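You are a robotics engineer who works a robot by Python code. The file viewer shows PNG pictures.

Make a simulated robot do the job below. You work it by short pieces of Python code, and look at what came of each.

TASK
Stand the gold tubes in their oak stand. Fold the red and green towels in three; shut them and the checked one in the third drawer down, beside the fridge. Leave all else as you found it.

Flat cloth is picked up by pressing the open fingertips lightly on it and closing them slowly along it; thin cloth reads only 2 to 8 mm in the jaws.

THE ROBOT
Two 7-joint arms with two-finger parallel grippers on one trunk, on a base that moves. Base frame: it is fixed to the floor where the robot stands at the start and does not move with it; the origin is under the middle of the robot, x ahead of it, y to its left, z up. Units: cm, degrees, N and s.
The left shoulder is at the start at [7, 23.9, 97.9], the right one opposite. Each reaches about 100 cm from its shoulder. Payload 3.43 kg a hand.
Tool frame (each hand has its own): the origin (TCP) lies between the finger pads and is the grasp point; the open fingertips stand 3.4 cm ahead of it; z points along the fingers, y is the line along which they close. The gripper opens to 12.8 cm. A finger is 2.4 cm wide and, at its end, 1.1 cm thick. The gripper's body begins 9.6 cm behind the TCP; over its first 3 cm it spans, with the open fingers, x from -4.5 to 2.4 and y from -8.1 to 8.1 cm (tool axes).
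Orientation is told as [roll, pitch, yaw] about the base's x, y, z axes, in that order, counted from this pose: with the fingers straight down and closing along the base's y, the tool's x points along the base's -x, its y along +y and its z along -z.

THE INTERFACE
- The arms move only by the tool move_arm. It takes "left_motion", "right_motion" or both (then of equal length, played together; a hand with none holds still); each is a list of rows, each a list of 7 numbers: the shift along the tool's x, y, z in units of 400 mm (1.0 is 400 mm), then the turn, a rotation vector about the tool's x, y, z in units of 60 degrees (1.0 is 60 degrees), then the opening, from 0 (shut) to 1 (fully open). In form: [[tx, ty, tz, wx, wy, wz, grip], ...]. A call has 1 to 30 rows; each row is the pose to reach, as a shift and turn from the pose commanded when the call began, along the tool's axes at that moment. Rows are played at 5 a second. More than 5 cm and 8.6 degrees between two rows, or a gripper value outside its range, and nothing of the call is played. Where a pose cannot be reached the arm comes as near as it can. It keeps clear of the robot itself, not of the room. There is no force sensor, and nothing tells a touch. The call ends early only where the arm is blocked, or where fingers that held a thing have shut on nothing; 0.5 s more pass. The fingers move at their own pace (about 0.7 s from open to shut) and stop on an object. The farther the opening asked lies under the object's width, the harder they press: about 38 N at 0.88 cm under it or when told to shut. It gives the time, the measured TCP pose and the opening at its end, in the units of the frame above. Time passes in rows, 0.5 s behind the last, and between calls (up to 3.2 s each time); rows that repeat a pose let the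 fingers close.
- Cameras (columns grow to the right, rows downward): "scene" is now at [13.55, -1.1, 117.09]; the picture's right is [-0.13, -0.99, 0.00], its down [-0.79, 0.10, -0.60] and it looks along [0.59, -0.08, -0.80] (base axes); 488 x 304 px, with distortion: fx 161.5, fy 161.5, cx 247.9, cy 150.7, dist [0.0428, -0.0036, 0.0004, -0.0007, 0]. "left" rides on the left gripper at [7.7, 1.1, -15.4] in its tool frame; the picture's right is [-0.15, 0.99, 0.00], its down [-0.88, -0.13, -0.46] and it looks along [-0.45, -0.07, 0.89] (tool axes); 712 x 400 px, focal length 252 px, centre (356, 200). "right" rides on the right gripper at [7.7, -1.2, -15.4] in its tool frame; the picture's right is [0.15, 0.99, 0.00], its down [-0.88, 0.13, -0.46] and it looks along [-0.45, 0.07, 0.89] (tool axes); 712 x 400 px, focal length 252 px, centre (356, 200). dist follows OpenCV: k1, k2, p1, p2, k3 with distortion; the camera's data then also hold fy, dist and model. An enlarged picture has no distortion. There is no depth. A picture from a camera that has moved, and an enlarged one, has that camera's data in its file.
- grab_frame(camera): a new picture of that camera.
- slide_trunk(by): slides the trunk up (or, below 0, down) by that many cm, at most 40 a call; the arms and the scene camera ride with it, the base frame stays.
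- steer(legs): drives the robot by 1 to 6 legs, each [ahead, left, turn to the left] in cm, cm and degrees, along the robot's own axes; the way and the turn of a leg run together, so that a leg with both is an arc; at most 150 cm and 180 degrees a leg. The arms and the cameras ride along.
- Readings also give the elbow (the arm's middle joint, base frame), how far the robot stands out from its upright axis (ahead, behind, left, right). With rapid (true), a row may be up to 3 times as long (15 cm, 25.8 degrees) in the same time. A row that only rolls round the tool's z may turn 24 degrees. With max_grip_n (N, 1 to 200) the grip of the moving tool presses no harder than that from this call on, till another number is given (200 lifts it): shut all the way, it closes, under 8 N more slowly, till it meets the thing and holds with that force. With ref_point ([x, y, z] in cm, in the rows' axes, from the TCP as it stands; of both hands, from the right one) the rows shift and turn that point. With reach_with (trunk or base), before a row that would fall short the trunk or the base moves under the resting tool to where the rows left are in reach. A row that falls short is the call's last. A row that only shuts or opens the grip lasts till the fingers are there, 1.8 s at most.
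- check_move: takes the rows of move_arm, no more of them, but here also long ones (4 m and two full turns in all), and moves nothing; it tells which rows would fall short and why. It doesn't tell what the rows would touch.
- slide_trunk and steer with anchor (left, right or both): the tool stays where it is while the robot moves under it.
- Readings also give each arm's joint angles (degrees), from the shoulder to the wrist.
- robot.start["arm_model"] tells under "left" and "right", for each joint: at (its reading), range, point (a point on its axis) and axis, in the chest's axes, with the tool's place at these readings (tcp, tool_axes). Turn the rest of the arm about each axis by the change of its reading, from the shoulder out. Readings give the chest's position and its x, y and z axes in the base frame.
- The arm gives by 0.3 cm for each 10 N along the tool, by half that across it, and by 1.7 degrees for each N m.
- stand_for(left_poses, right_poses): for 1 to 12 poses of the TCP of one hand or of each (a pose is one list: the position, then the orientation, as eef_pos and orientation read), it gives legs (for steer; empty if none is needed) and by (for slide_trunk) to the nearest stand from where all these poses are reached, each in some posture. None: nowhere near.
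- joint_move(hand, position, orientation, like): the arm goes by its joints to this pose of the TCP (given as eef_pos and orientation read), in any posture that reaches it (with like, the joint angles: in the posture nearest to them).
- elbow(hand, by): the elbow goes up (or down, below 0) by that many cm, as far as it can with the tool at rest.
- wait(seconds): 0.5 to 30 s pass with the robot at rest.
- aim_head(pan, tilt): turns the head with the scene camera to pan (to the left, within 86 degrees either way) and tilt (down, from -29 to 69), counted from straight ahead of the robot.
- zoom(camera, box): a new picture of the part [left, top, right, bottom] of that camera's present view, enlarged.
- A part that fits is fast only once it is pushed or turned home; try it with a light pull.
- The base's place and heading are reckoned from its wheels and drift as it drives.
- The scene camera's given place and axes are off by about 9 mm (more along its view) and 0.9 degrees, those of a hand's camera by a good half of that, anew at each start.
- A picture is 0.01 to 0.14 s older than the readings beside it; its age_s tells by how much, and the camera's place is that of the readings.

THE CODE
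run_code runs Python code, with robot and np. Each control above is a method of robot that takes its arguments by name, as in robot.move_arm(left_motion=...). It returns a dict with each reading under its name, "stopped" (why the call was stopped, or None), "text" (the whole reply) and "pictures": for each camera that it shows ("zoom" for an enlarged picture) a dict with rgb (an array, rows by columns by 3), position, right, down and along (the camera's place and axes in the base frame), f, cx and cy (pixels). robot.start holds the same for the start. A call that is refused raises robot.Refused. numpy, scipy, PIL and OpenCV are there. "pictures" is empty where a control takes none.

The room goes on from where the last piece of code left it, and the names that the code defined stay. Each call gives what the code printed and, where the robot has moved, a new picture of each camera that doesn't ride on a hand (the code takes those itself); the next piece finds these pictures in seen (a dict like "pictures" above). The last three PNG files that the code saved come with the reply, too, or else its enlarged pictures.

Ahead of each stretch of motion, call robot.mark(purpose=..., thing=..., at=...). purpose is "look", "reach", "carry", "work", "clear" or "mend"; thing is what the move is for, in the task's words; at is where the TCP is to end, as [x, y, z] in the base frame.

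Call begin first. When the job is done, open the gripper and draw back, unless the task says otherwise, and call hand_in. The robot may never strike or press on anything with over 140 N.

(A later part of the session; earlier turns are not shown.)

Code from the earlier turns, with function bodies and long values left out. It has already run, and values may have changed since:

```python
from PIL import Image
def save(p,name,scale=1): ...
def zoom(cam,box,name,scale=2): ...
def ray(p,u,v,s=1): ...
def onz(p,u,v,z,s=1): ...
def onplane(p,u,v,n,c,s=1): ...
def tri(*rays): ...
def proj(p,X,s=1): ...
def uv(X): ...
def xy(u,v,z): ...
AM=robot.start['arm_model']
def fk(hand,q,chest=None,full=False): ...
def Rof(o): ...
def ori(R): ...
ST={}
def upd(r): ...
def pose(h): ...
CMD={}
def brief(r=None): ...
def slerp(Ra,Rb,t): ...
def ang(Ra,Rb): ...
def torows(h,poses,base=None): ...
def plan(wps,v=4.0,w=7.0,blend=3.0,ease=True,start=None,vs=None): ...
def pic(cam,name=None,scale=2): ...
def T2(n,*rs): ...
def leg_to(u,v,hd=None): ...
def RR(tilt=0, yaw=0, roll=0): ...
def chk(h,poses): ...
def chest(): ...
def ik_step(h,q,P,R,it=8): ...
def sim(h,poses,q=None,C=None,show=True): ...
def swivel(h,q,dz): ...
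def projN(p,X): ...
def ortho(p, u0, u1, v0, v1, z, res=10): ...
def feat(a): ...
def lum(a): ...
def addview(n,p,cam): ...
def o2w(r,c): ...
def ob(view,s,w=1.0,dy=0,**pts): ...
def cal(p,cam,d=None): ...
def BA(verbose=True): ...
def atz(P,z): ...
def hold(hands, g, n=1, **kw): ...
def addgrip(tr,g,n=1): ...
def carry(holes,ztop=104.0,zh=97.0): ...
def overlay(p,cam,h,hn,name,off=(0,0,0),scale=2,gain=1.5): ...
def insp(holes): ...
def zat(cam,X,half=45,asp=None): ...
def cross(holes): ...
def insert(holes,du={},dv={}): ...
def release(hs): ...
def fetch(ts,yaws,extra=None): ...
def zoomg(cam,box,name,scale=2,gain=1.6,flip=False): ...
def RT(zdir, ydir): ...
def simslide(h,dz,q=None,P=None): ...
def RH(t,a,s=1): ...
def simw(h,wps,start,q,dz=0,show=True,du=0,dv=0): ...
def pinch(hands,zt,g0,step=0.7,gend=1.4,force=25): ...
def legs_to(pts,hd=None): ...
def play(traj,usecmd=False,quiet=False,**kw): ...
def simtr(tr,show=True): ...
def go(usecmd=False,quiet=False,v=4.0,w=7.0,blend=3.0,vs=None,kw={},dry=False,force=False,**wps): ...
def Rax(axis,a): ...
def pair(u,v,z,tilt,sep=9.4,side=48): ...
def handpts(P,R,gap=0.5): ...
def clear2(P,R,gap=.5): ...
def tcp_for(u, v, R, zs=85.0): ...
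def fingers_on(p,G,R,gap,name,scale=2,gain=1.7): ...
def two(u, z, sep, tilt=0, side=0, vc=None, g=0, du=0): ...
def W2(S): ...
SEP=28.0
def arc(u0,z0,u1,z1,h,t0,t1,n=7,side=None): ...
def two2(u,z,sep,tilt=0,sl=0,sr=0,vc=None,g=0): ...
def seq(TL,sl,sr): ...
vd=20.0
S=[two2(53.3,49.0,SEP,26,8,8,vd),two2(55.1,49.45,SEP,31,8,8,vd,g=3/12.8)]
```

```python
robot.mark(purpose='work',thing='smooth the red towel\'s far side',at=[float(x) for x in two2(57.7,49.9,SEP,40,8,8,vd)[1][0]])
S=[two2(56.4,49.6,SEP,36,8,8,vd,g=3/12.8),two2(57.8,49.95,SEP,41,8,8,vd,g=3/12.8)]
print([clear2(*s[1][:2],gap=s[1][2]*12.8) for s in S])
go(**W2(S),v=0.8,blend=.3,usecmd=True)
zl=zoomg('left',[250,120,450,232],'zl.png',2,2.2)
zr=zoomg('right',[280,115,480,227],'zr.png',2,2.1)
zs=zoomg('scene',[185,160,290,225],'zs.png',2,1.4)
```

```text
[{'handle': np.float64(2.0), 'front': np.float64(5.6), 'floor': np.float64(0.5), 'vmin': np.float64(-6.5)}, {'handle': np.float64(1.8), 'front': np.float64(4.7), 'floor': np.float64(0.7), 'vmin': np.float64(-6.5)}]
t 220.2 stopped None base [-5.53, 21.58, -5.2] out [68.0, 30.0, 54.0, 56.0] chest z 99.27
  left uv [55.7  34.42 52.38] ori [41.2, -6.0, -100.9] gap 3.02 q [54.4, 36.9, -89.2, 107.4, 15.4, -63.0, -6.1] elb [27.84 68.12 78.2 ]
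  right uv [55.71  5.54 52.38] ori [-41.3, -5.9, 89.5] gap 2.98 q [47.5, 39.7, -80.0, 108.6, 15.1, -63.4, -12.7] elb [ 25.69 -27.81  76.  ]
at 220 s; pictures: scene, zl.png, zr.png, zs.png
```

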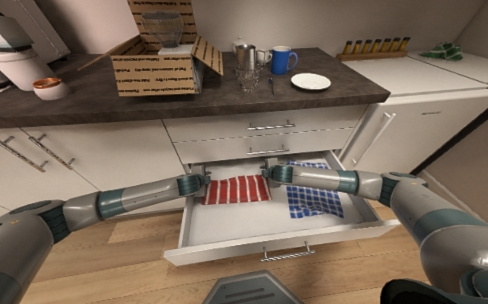

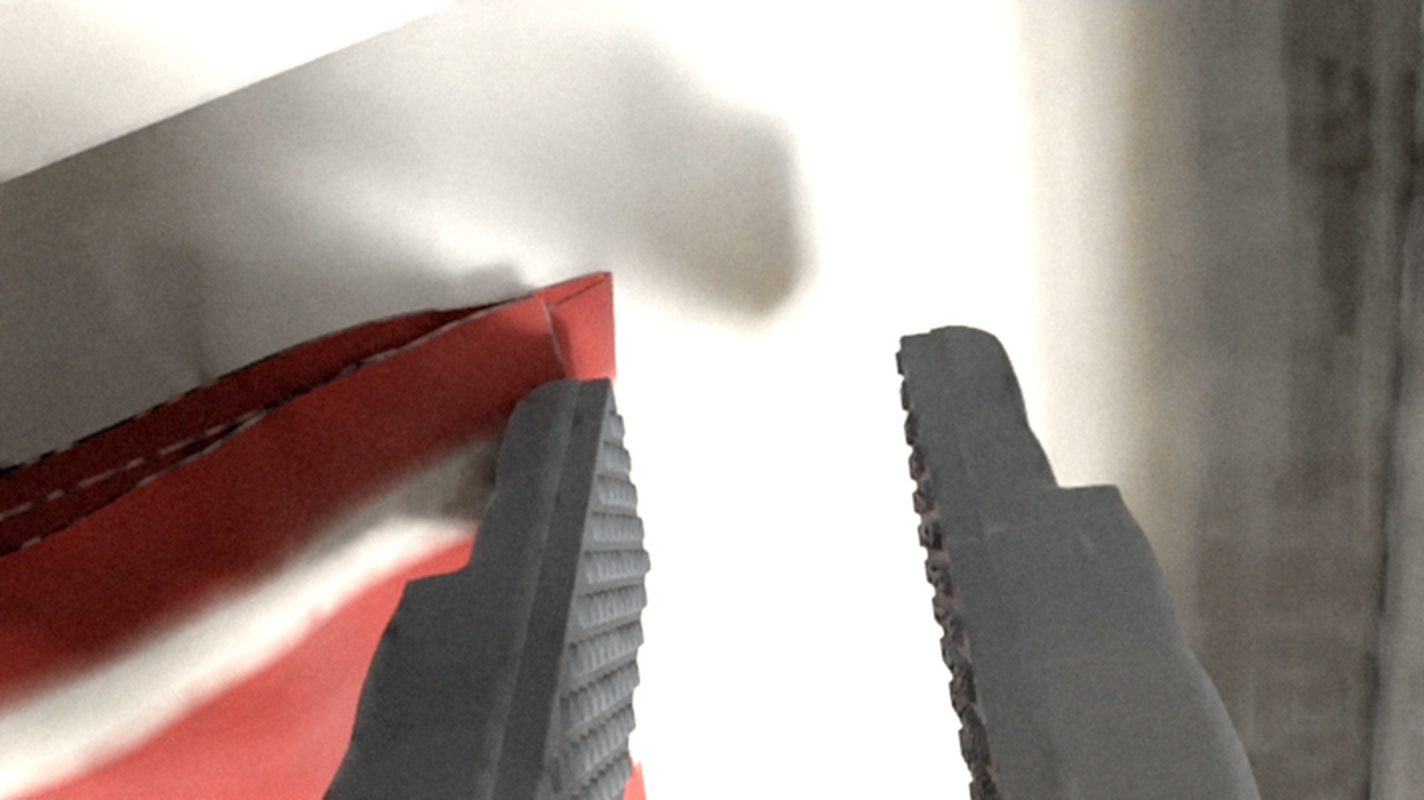

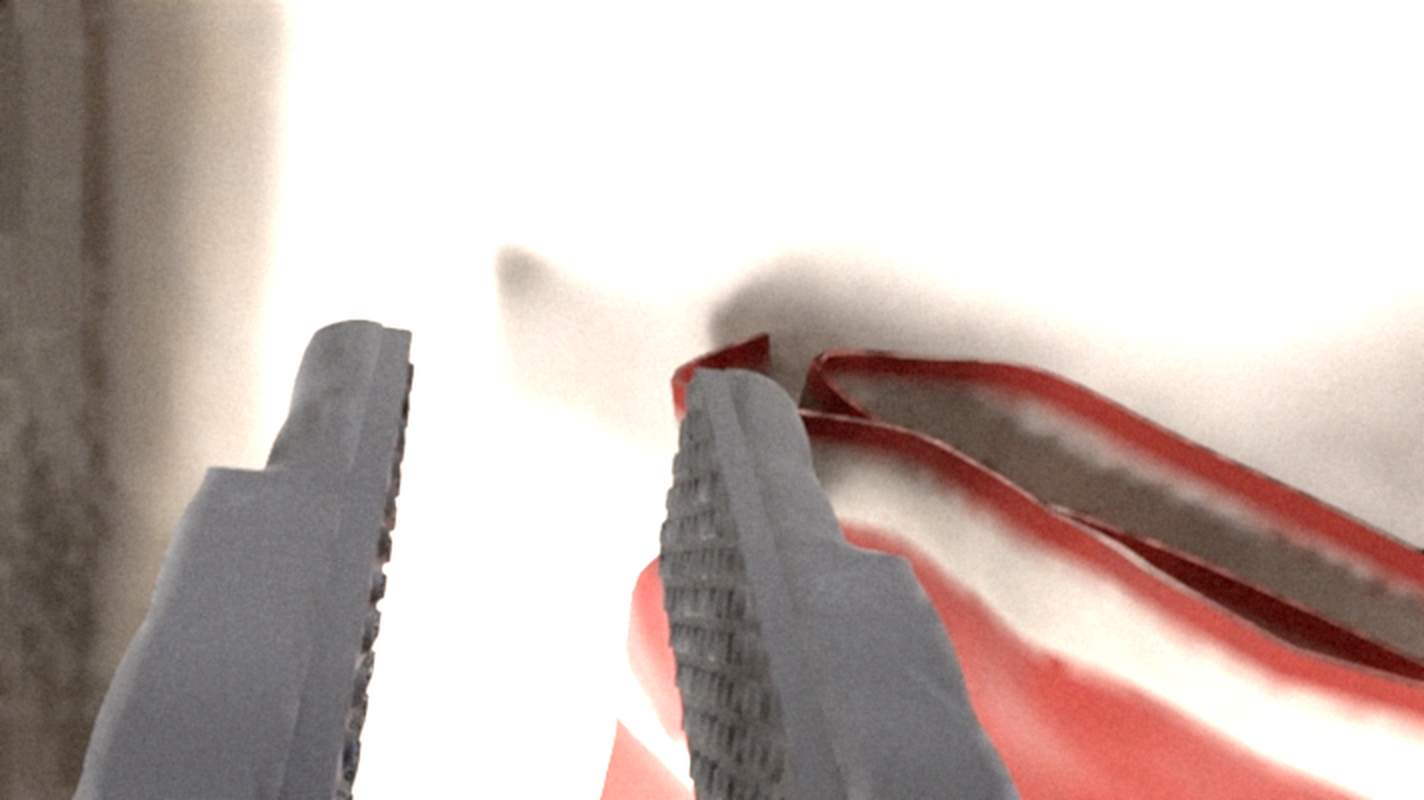

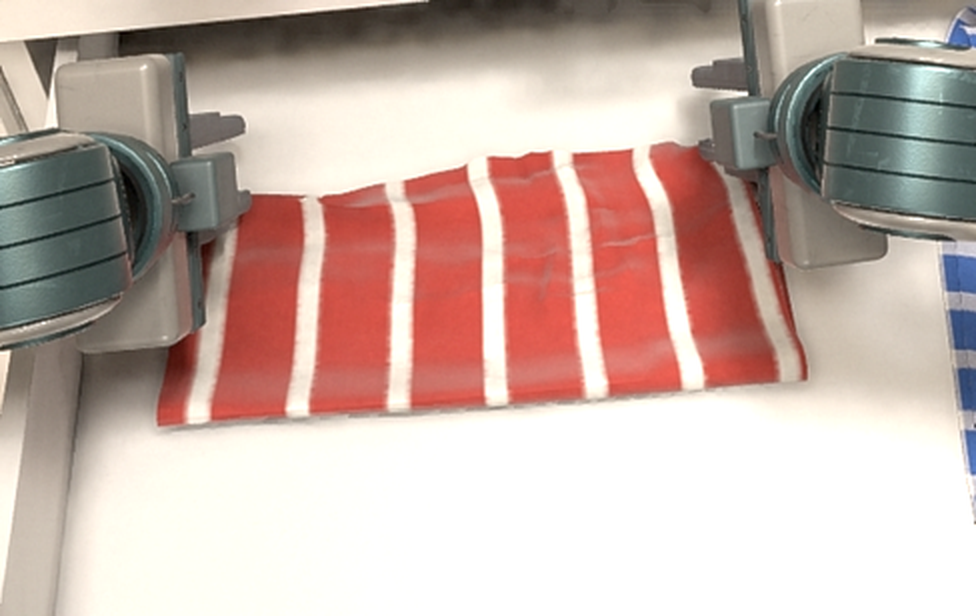

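```python
robot.mark(purpose='clear',thing='red towel in the drawer',at=[float(x) for x in two2(49,58,SEP,30,8,8,vd)[1][0]])
S=[two2(56.6,52,SEP,41,8,8,vd,g=3/12.8),two2(49,58,SEP,30,8,8,vd,g=3/12.8)]
print([clear2(*s[1][:2],gap=s[1][2]*12.8) for s in S])
go(**W2(S),vs=[1.5,3],blend=1,usecmd=True)
pl=cal(pic('left','l.png',2),'left'); pr=cal(pic('right','r.png',2),'right')
zs=zoomg('scene',[185,160,290,225],'zs.png',2,1.4)
```

```text
[{'handle': np.float64(3.0), 'front': np.float64(4.3), 'floor': np.float64(2.8), 'vmin': np.float64(-6.5)}, {'handle': np.float64(6.8), 'front': np.float64(9.5), 'floor': np.float64(9.2), 'vmin': np.float64(-6.5)}]
t 221.9 stopped None base [-5.53, 21.58, -5.2] out [60.0, 30.0, 57.0, 59.0] chest z 99.26
  left uv [47.37 34.55 60.83] ori [30.4, -7.1, -100.0] gap 3.02 q [61.7, 41.5, -87.4, 125.8, 33.9, -77.7, -5.4] elb [28.55 71.01 83.2 ]
  right uv [47.4   5.55 60.83] ori [-30.3, -7.0, 88.3] gap 2.98 q [53.4, 44.0, -77.1, 127.0, 33.3, -80.6, -11.6] elb [ 26.46 -30.34  80.2 ]
at 222 s; pictures: scene, l.png, r.png, zs.png
```

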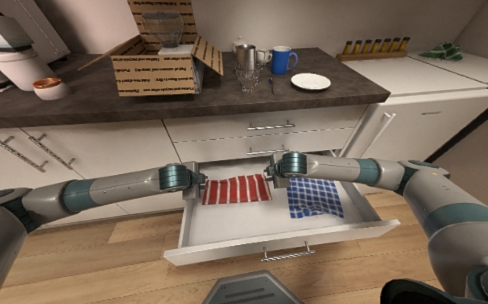

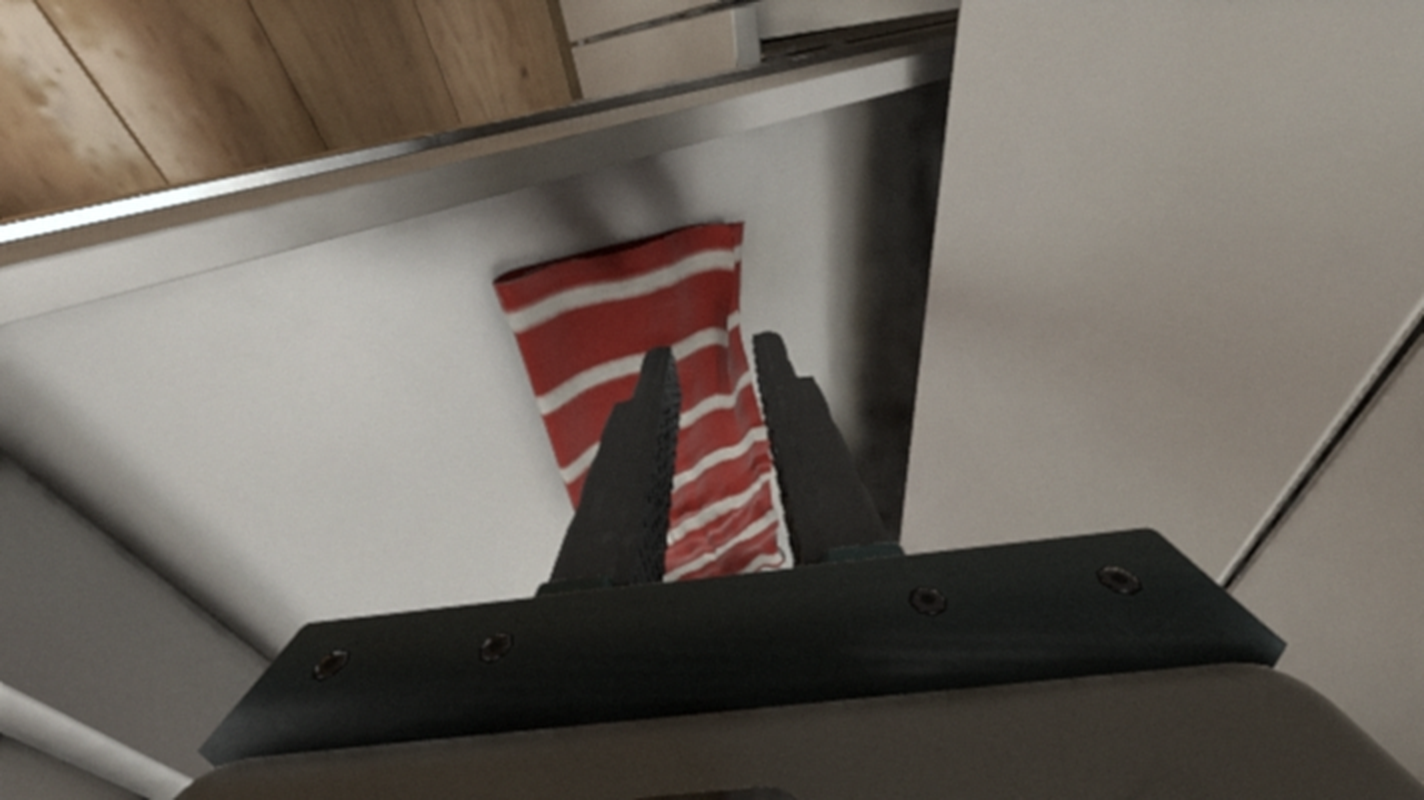

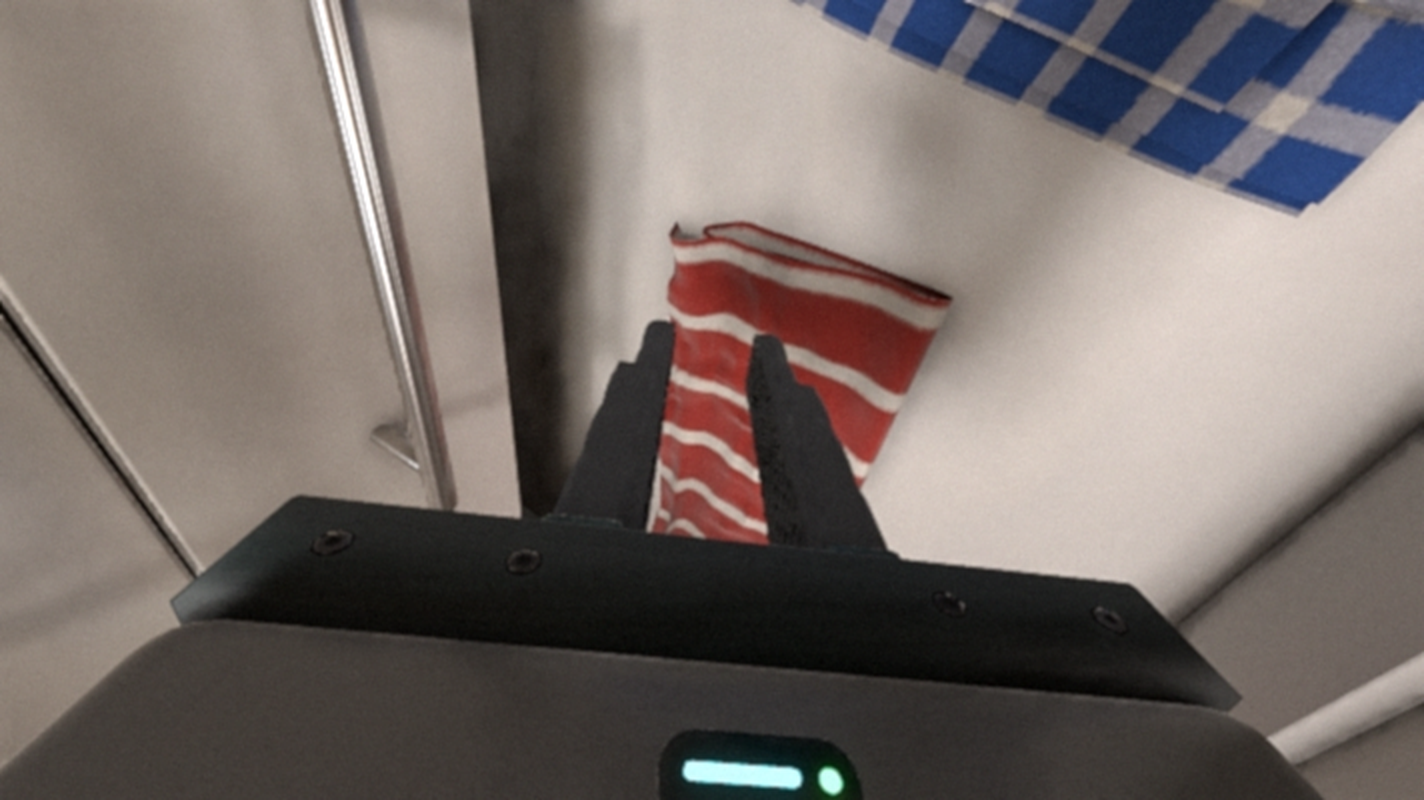

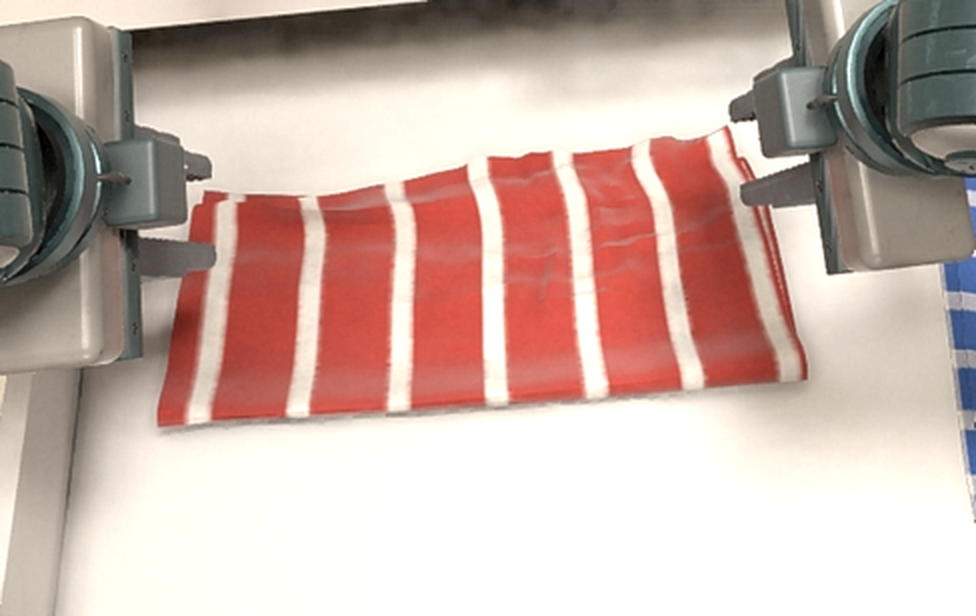

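```python
for nm,pt in dict(nl=(159,426),nr=(807,379),fl=(204,193),fr=(727,128),f2=(312,197),f4=(478,158),f5=(562,152),n4=(497,405)).items(): print(nm,uv(onz(zs,*pt,48.0,2)).round(1))
zl=zoomg('left',[235,95,425,202],'zl.png',2,2.0)
zr=zoomg('right',[315,95,495,196],'zr.png',2,1.8)
zl2=zoomg('left',[320,140,420,290],'zl2.png',2,2.0)
```

```text
nl [43.5 37.  48. ]
nr [41.7  4.1 48. ]
fl [57.4 35.5 48. ]
fr [58.   5.1 48. ]
f2 [56.3 29.3 48. ]
f4 [57.8 19.8 48. ]
f5 [57.6 14.9 48. ]
n4 [42.4 20.  48. ]
at 222 s; pictures: zl.png, zr.png, zl2.png
```

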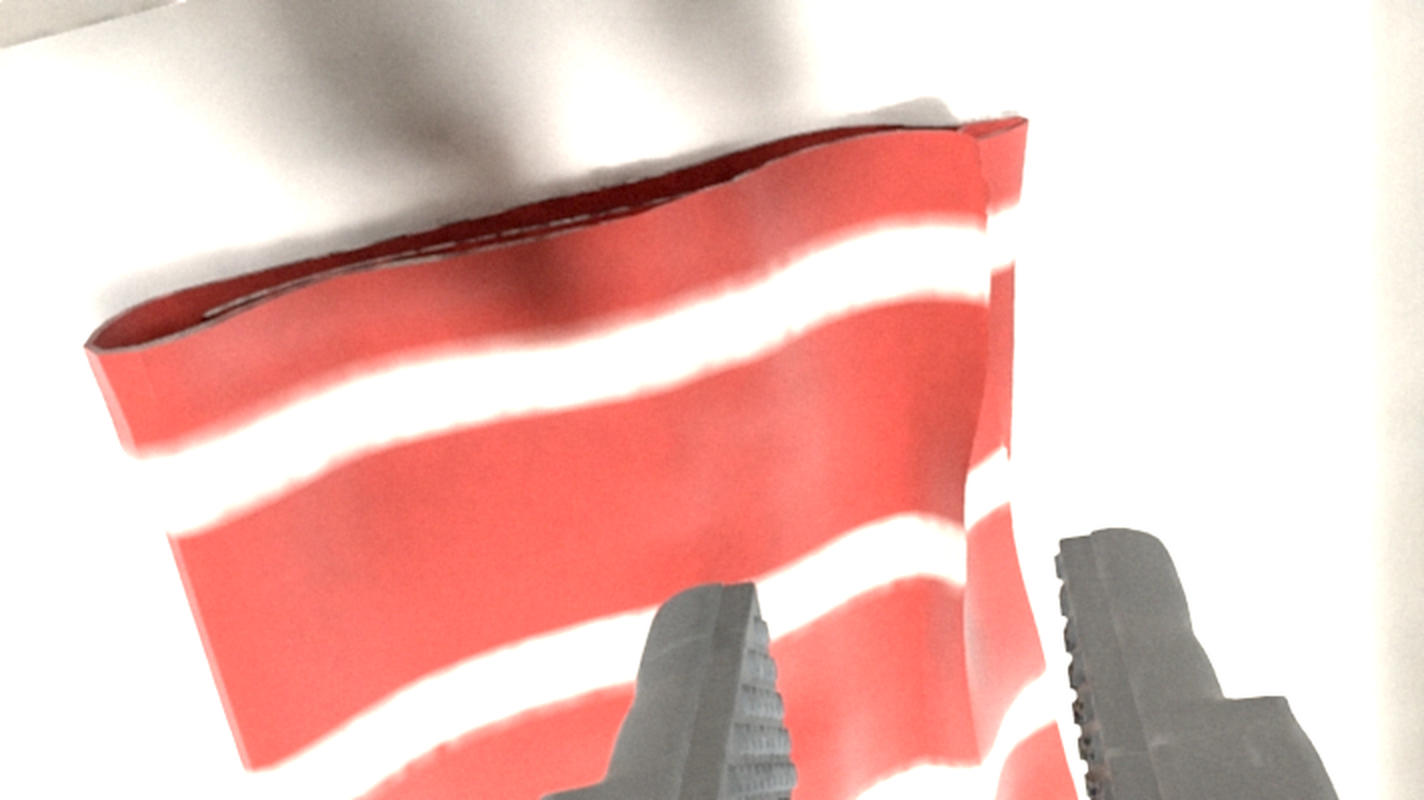

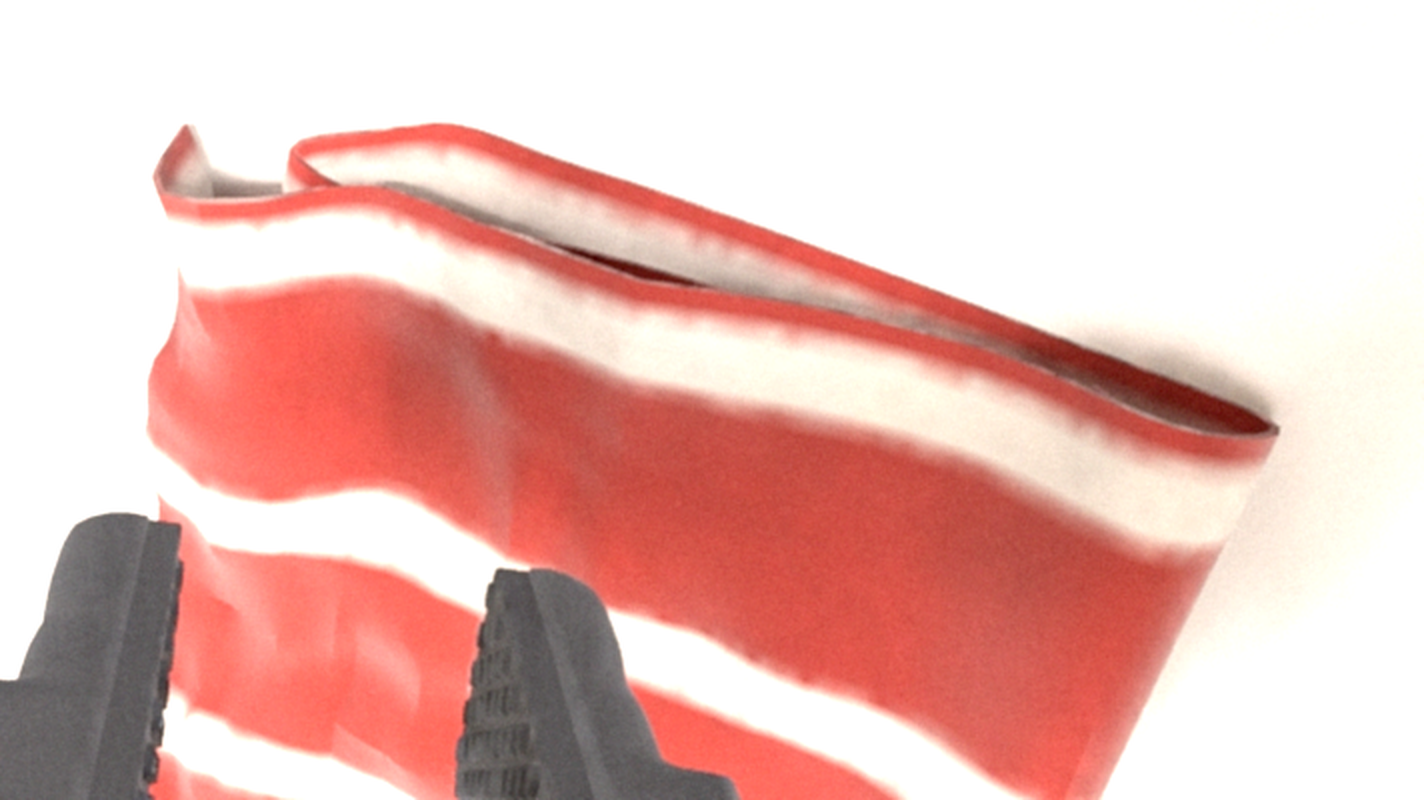

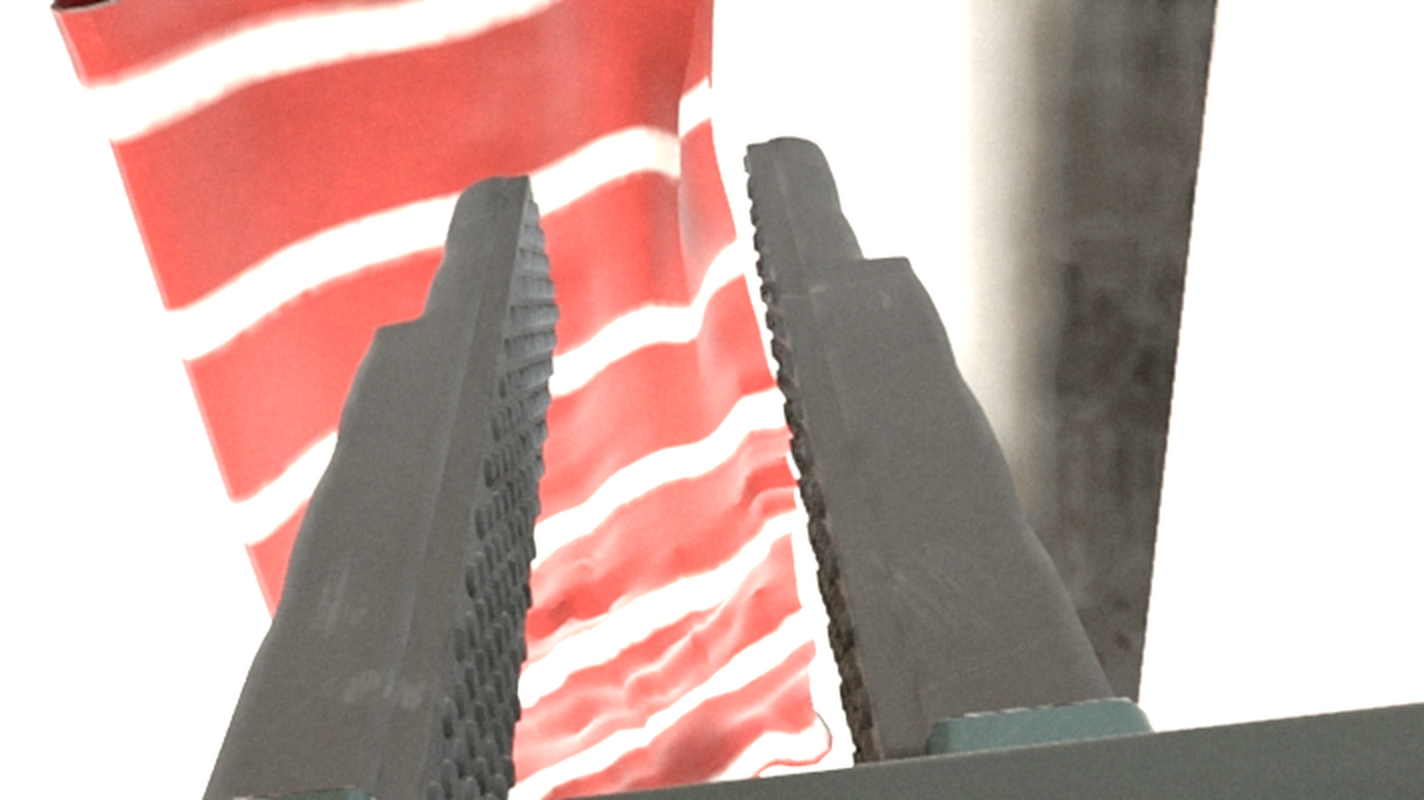

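```python
robot.mark(purpose='reach',thing='green towel on the side table',at=[float(x) for x in xy(107,-103,89)])
upd(robot.slide_trunk(by=38)); CMD.clear()
L=legs_to([(-5,-54),(22,-69)]); print(L)
upd(robot.steer(legs=L)); CMD.clear(); brief()
print(uv(np.r_[ST['robot x, y, heading'][:2],0]))
ps=cal(pic('scene','s.png',3),'scene')
pr=cal(pic('right','r.png',2),'right')
```

```text
[[2.2614144740577045, -74.91292168957406, -0.7000000000000002], [27.0, -14.999999999999995, 0.0]]
t 233.8 stopped None base [15.04, -70.03, -5.4] out [60.0, 30.0, 57.0, 59.0] chest z 137.17
  left uv [ 77.95 -54.57  98.75] ori [30.2, -7.0, -100.3] gap 3.02 q [61.8, 41.3, -87.5, 125.9, 34.0, -78.1, -5.3] elb [ 59.26 -18.   121.1 ]
  right uv [ 77.88 -83.45  98.77] ori [-30.1, -6.9, 88.0] gap 2.98 q [54.0, 44.0, -77.8, 127.1, 33.5, -80.7, -11.2] elb [  56.76 -119.3   118.4 ]
[ 22.16 -68.11   0.  ]
at 234 s; pictures: scene, s.png, r.png
```

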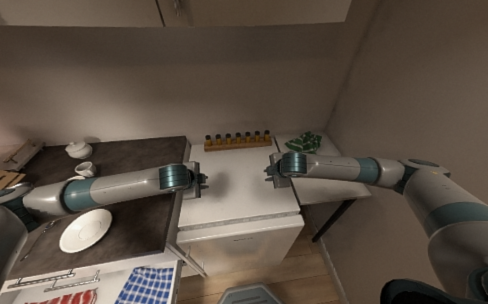

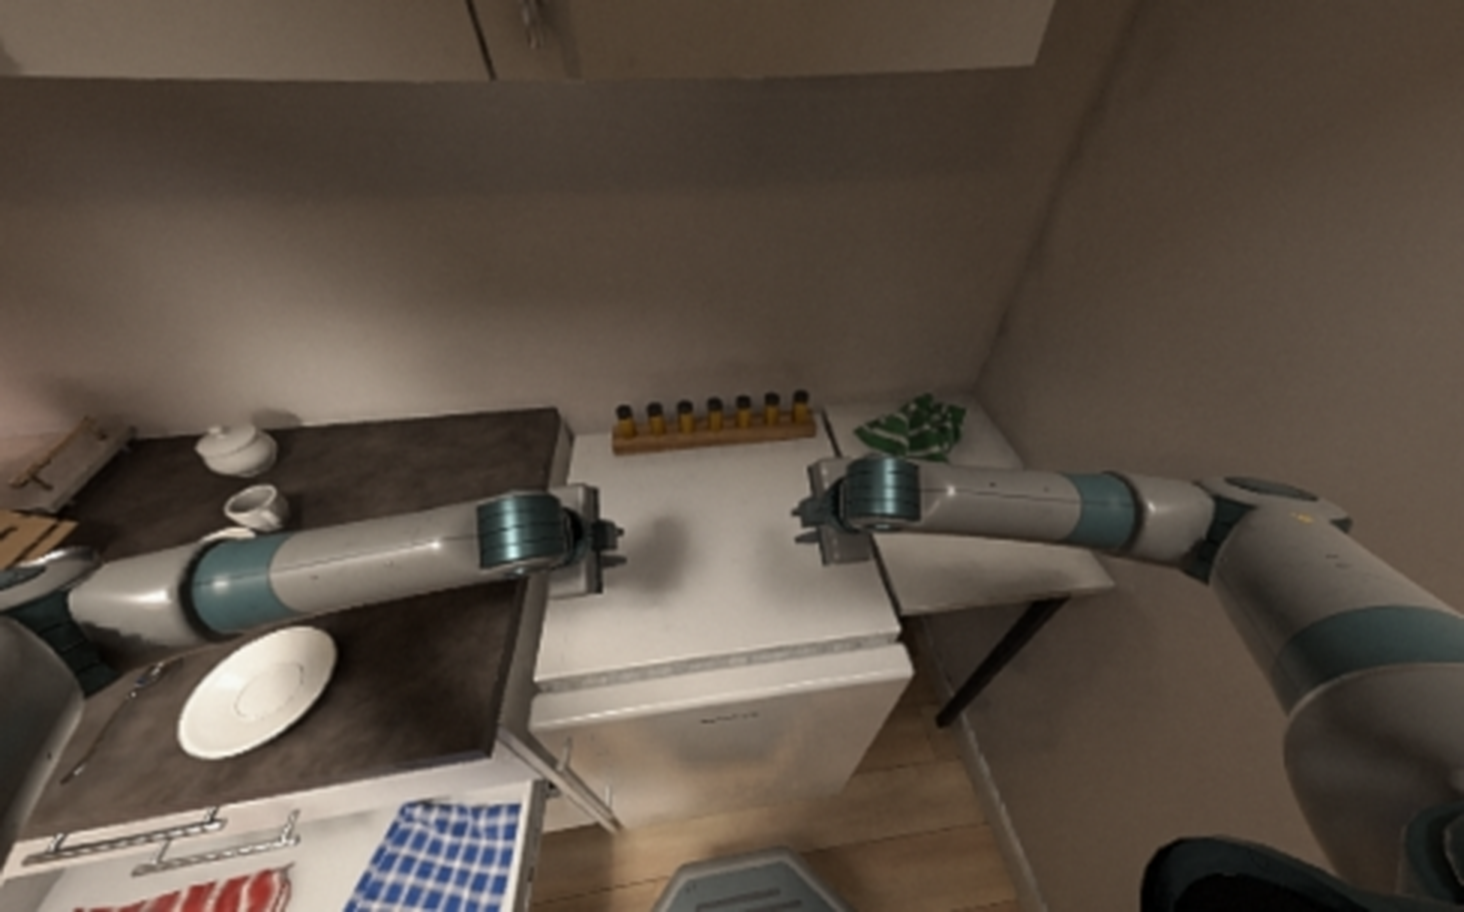

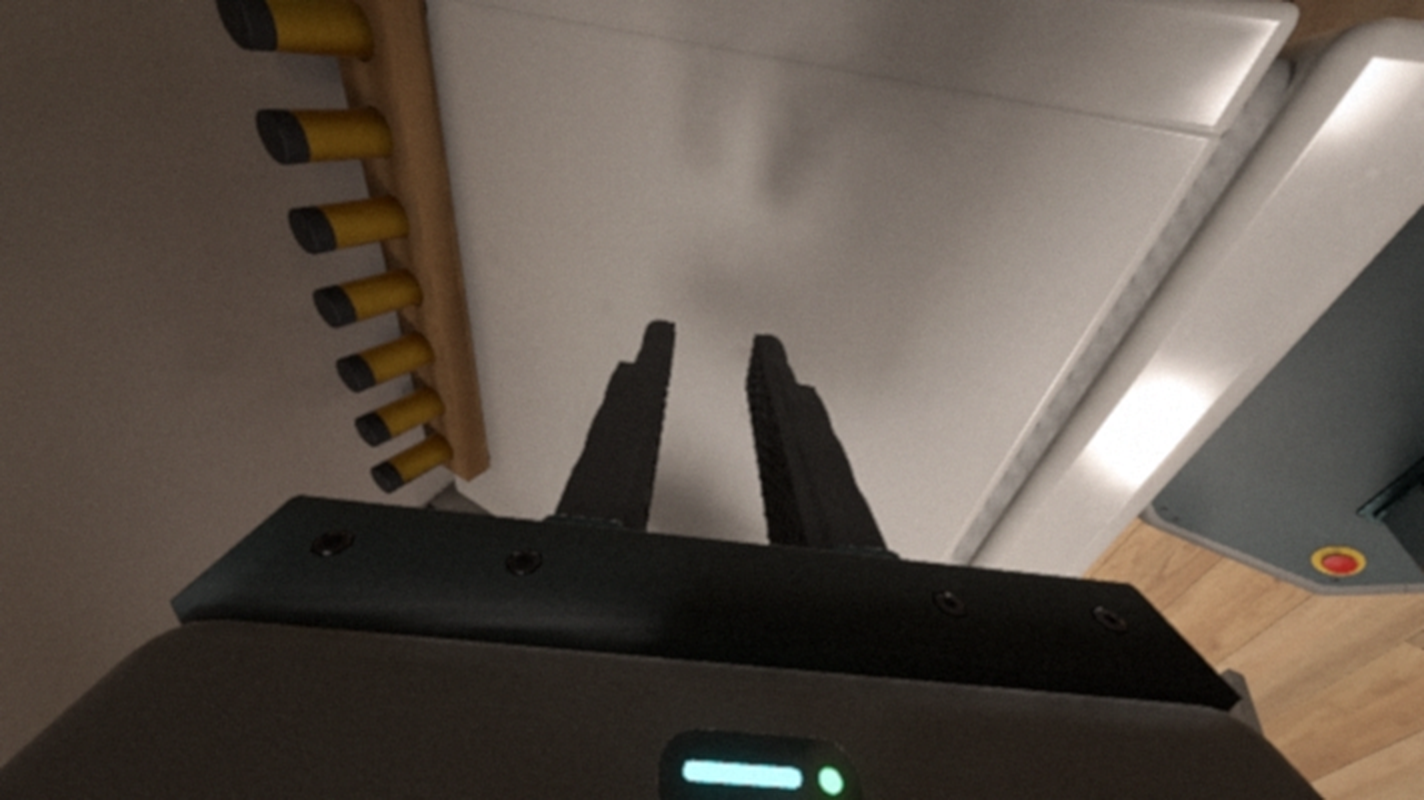

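```python
zg=zoomg('scene',[278,124,330,158],'zs.png',3,1.9)
print('stand L',uv(onz(ps,617,454,85,3)),'stand R',uv(onz(ps,815,436,85,3)),'stand L by hand',uv(onz(pr,488,470,85,2)))
print('fridge top front right',uv(onz(ps,901,632,85,3)),uv(onz(pr,1298,10,85,2)))
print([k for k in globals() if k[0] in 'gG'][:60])
```

```text
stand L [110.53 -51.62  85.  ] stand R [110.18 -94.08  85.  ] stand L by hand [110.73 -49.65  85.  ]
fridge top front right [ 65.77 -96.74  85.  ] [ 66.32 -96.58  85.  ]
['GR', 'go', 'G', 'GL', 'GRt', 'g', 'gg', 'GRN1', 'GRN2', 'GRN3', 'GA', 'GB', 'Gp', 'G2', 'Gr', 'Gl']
at 234 s; pictures: zs.png
```

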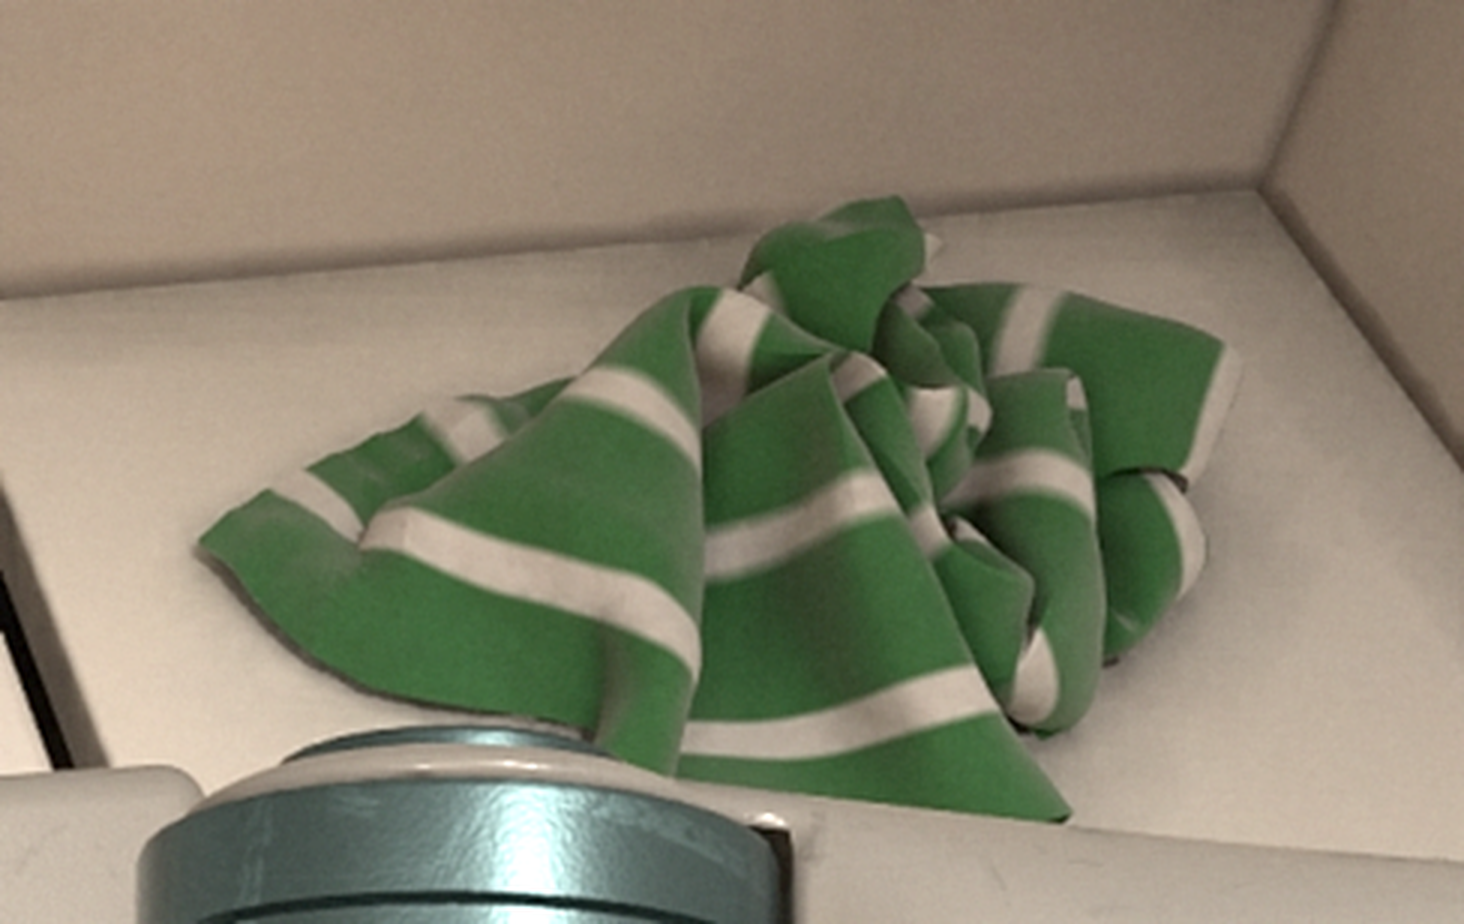

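```python
for i,n in enumerate(['GRN1','GRN2','GRN3']):
    p=globals()[n]; print(n,type(p), p['rgb'].shape, uv(p['position']).round(), p['f'])
    im=Image.fromarray((255*np.clip(p['rgb']/255*1.9,0,1)**0.85).astype(np.uint8)); im.resize((im.width*2,im.height*2),Image.LANCZOS).save(f'g{i}.png')
```

```text
GRN1 <class 'dict'> (400, 712, 3) [ 98. -94. 102.] 252.5
GRN2 <class 'dict'> (400, 712, 3) [ 98. -70. 102.] 252.5
GRN3 <class 'dict'> (400, 712, 3) [ 82. -91. 114.] 252.5
at 234 s; pictures: g0.png, g1.png, g2.png
```

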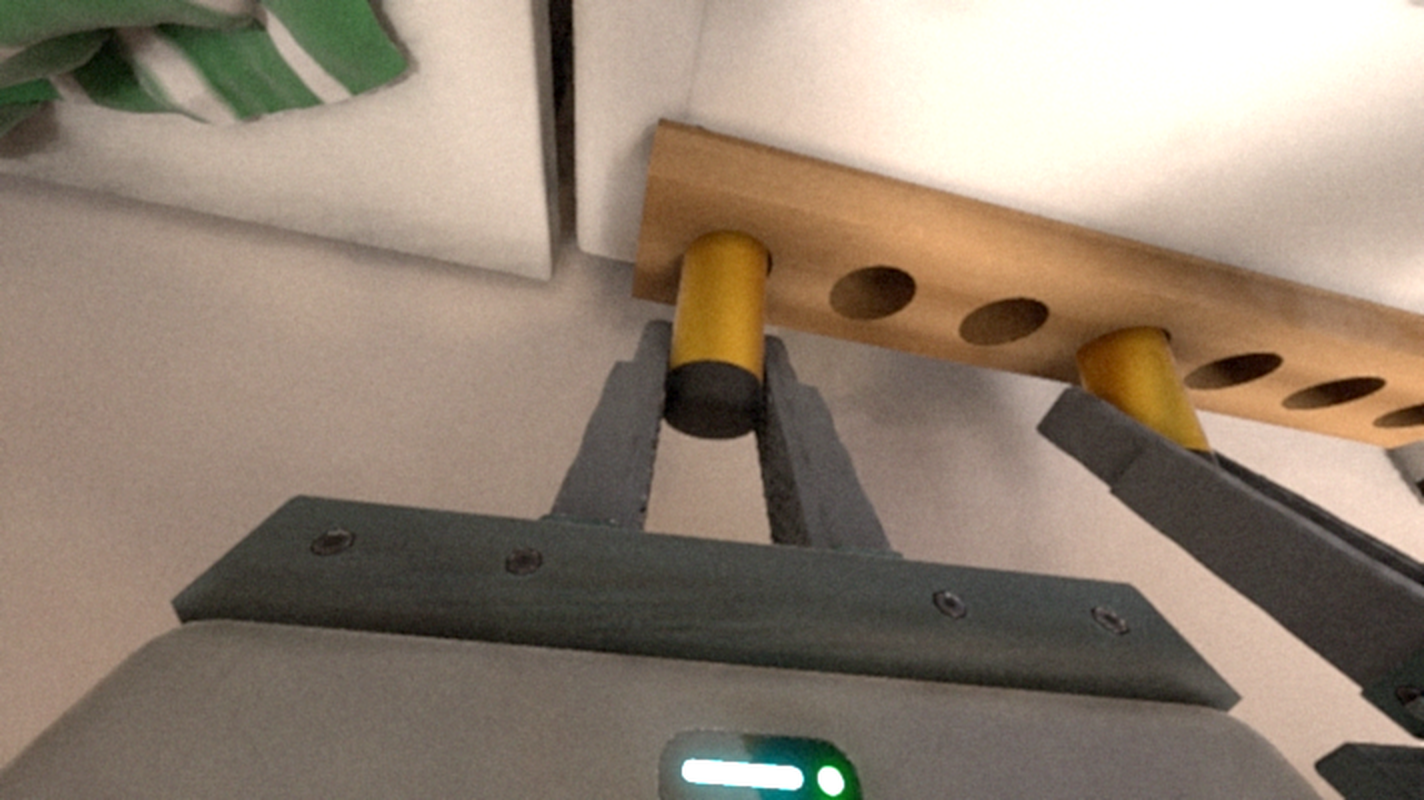

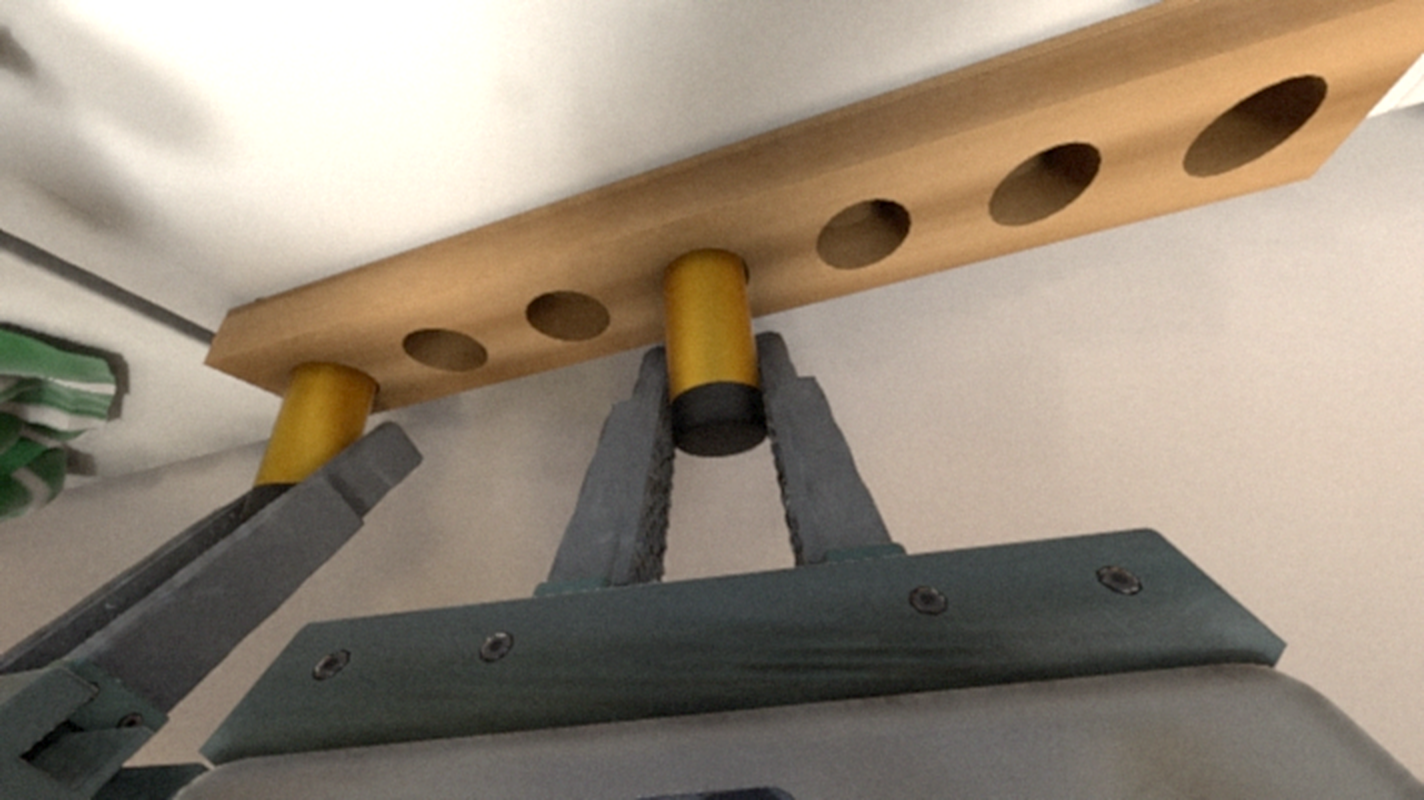

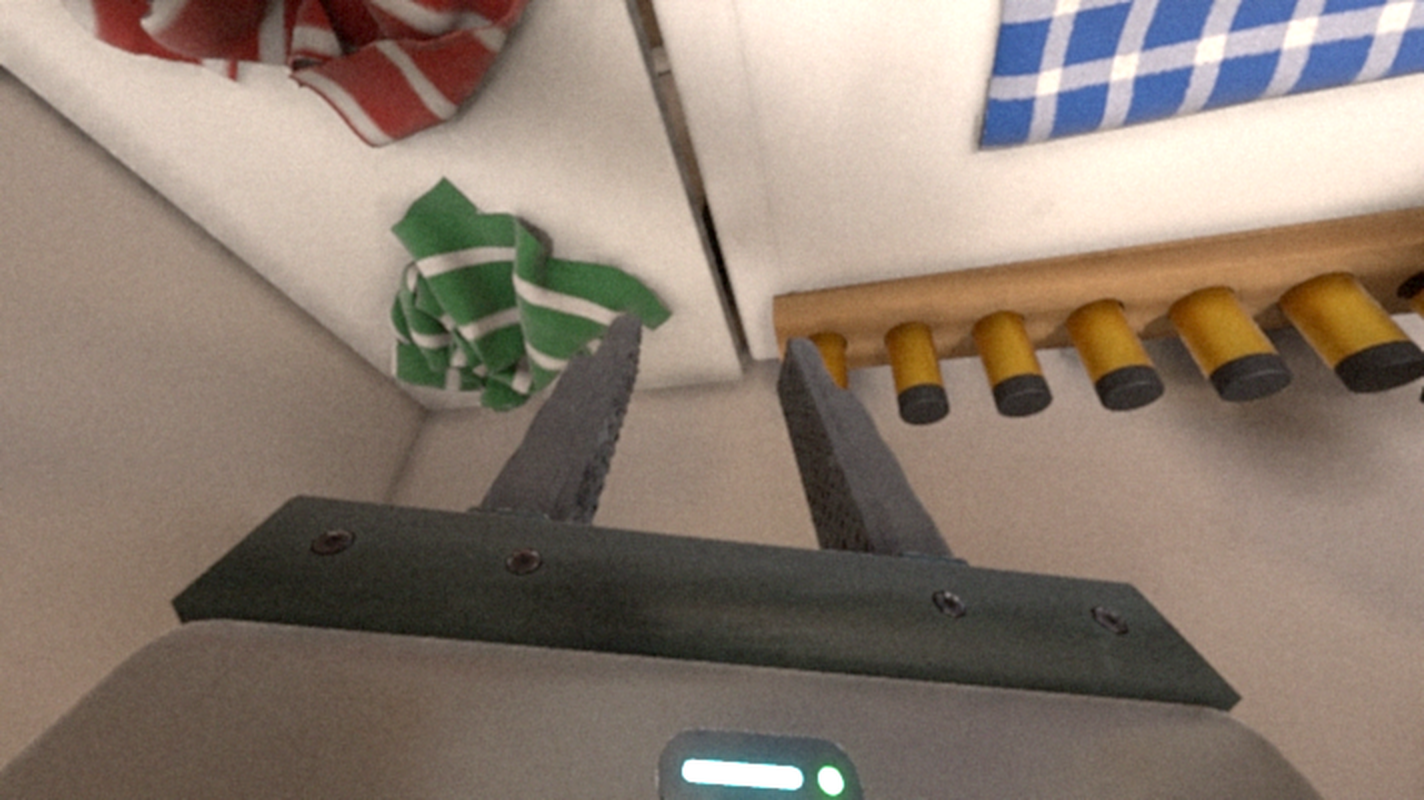

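```python
print(AM['right']['range'])
def RL(lean,ldir,yaw):
    # hand whose wrist leans by `lean` toward room direction ldir (deg), tool turned by yaw
    d=np.array([np.cos(np.radians(ldir)),np.sin(np.radians(ldir)),0]); ax=np.cross([0,0,1],d)
    return Rax(xy(*ax),lean)@RR(0,yaw)
H=(xy(95,-106,100),RL(28,175,25),4.35/12.8)
Rg=RL(30,170,-10); Gp=(tcp_for(108.9,-104.2,Rg),Rg,4.35/12.8)
print(uv(Gp[0]),uv(Gp[0]-Rg[:,2]*23.6))
tr=go(right=[H,(Gp[0]+[0,0,3],Rg,Gp[2]),Gp],dry=True)
```

```text
[[-66.0, 170.0], [-23.0, 147.0], [-147.0, 147.0], [2.0, 144.0], [-164.0, 164.0], [-115.0, 115.0], [-172.0, 172.0]]
[ 107.23 -103.9    88.64] [  95.61 -101.86  109.08]
sim right min [ 52.  26. -77.  49.  34. -79. -10.] max [ 55.  51. -54. 125.  48. -55.  32.] elb min [  54. -123.  116.] max [  63. -108.  121.] err 0.0
at 234 s; pictures: none, as the robot has not moved
```

```python
H=(xy(100,-103.5,99),RL(29,172,15),4.35/12.8)
go(right=[H],dry=True)
go(right=[H])
pr=cal(pic('right','r.png',2),'right')
zg=zoomg('right',[60,0,440,214],'zr.png',2,2.0)
zs=zoomg('scene',[278,124,330,158],'zs.png',3,1.9)
```

```text
sim right min [ 52.  41. -77.  82.  34. -79. -10.] max [ 55.  47. -57. 125.  44. -72.  20.] elb min [  56. -121.  118.] max [  59. -118.  119.] err 0.0 
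t 237.6 stopped None base [15.05, -70.04, -5.4] out [80.0, 30.0, 57.0, 59.0] chest z 137.21
  left uv [ 77.86 -54.56  98.82] ori [30.3, -7.0, -100.2] gap 3.02 q [61.8, 41.4, -87.5, 126.0, 33.9, -78.1, -5.2] elb [ 59.26 -18.   121.1 ]
  right uv [  99.88 -103.48   99.14] ori [-12.3, -26.4, 12.0] gap 4.27 q [54.4, 41.2, -56.3, 83.2, 43.3, -72.9, 20.7] elb [  58.33 -117.93  118.9 ]
at 238 s; pictures: scene, r.png, zr.png, zs.png
```

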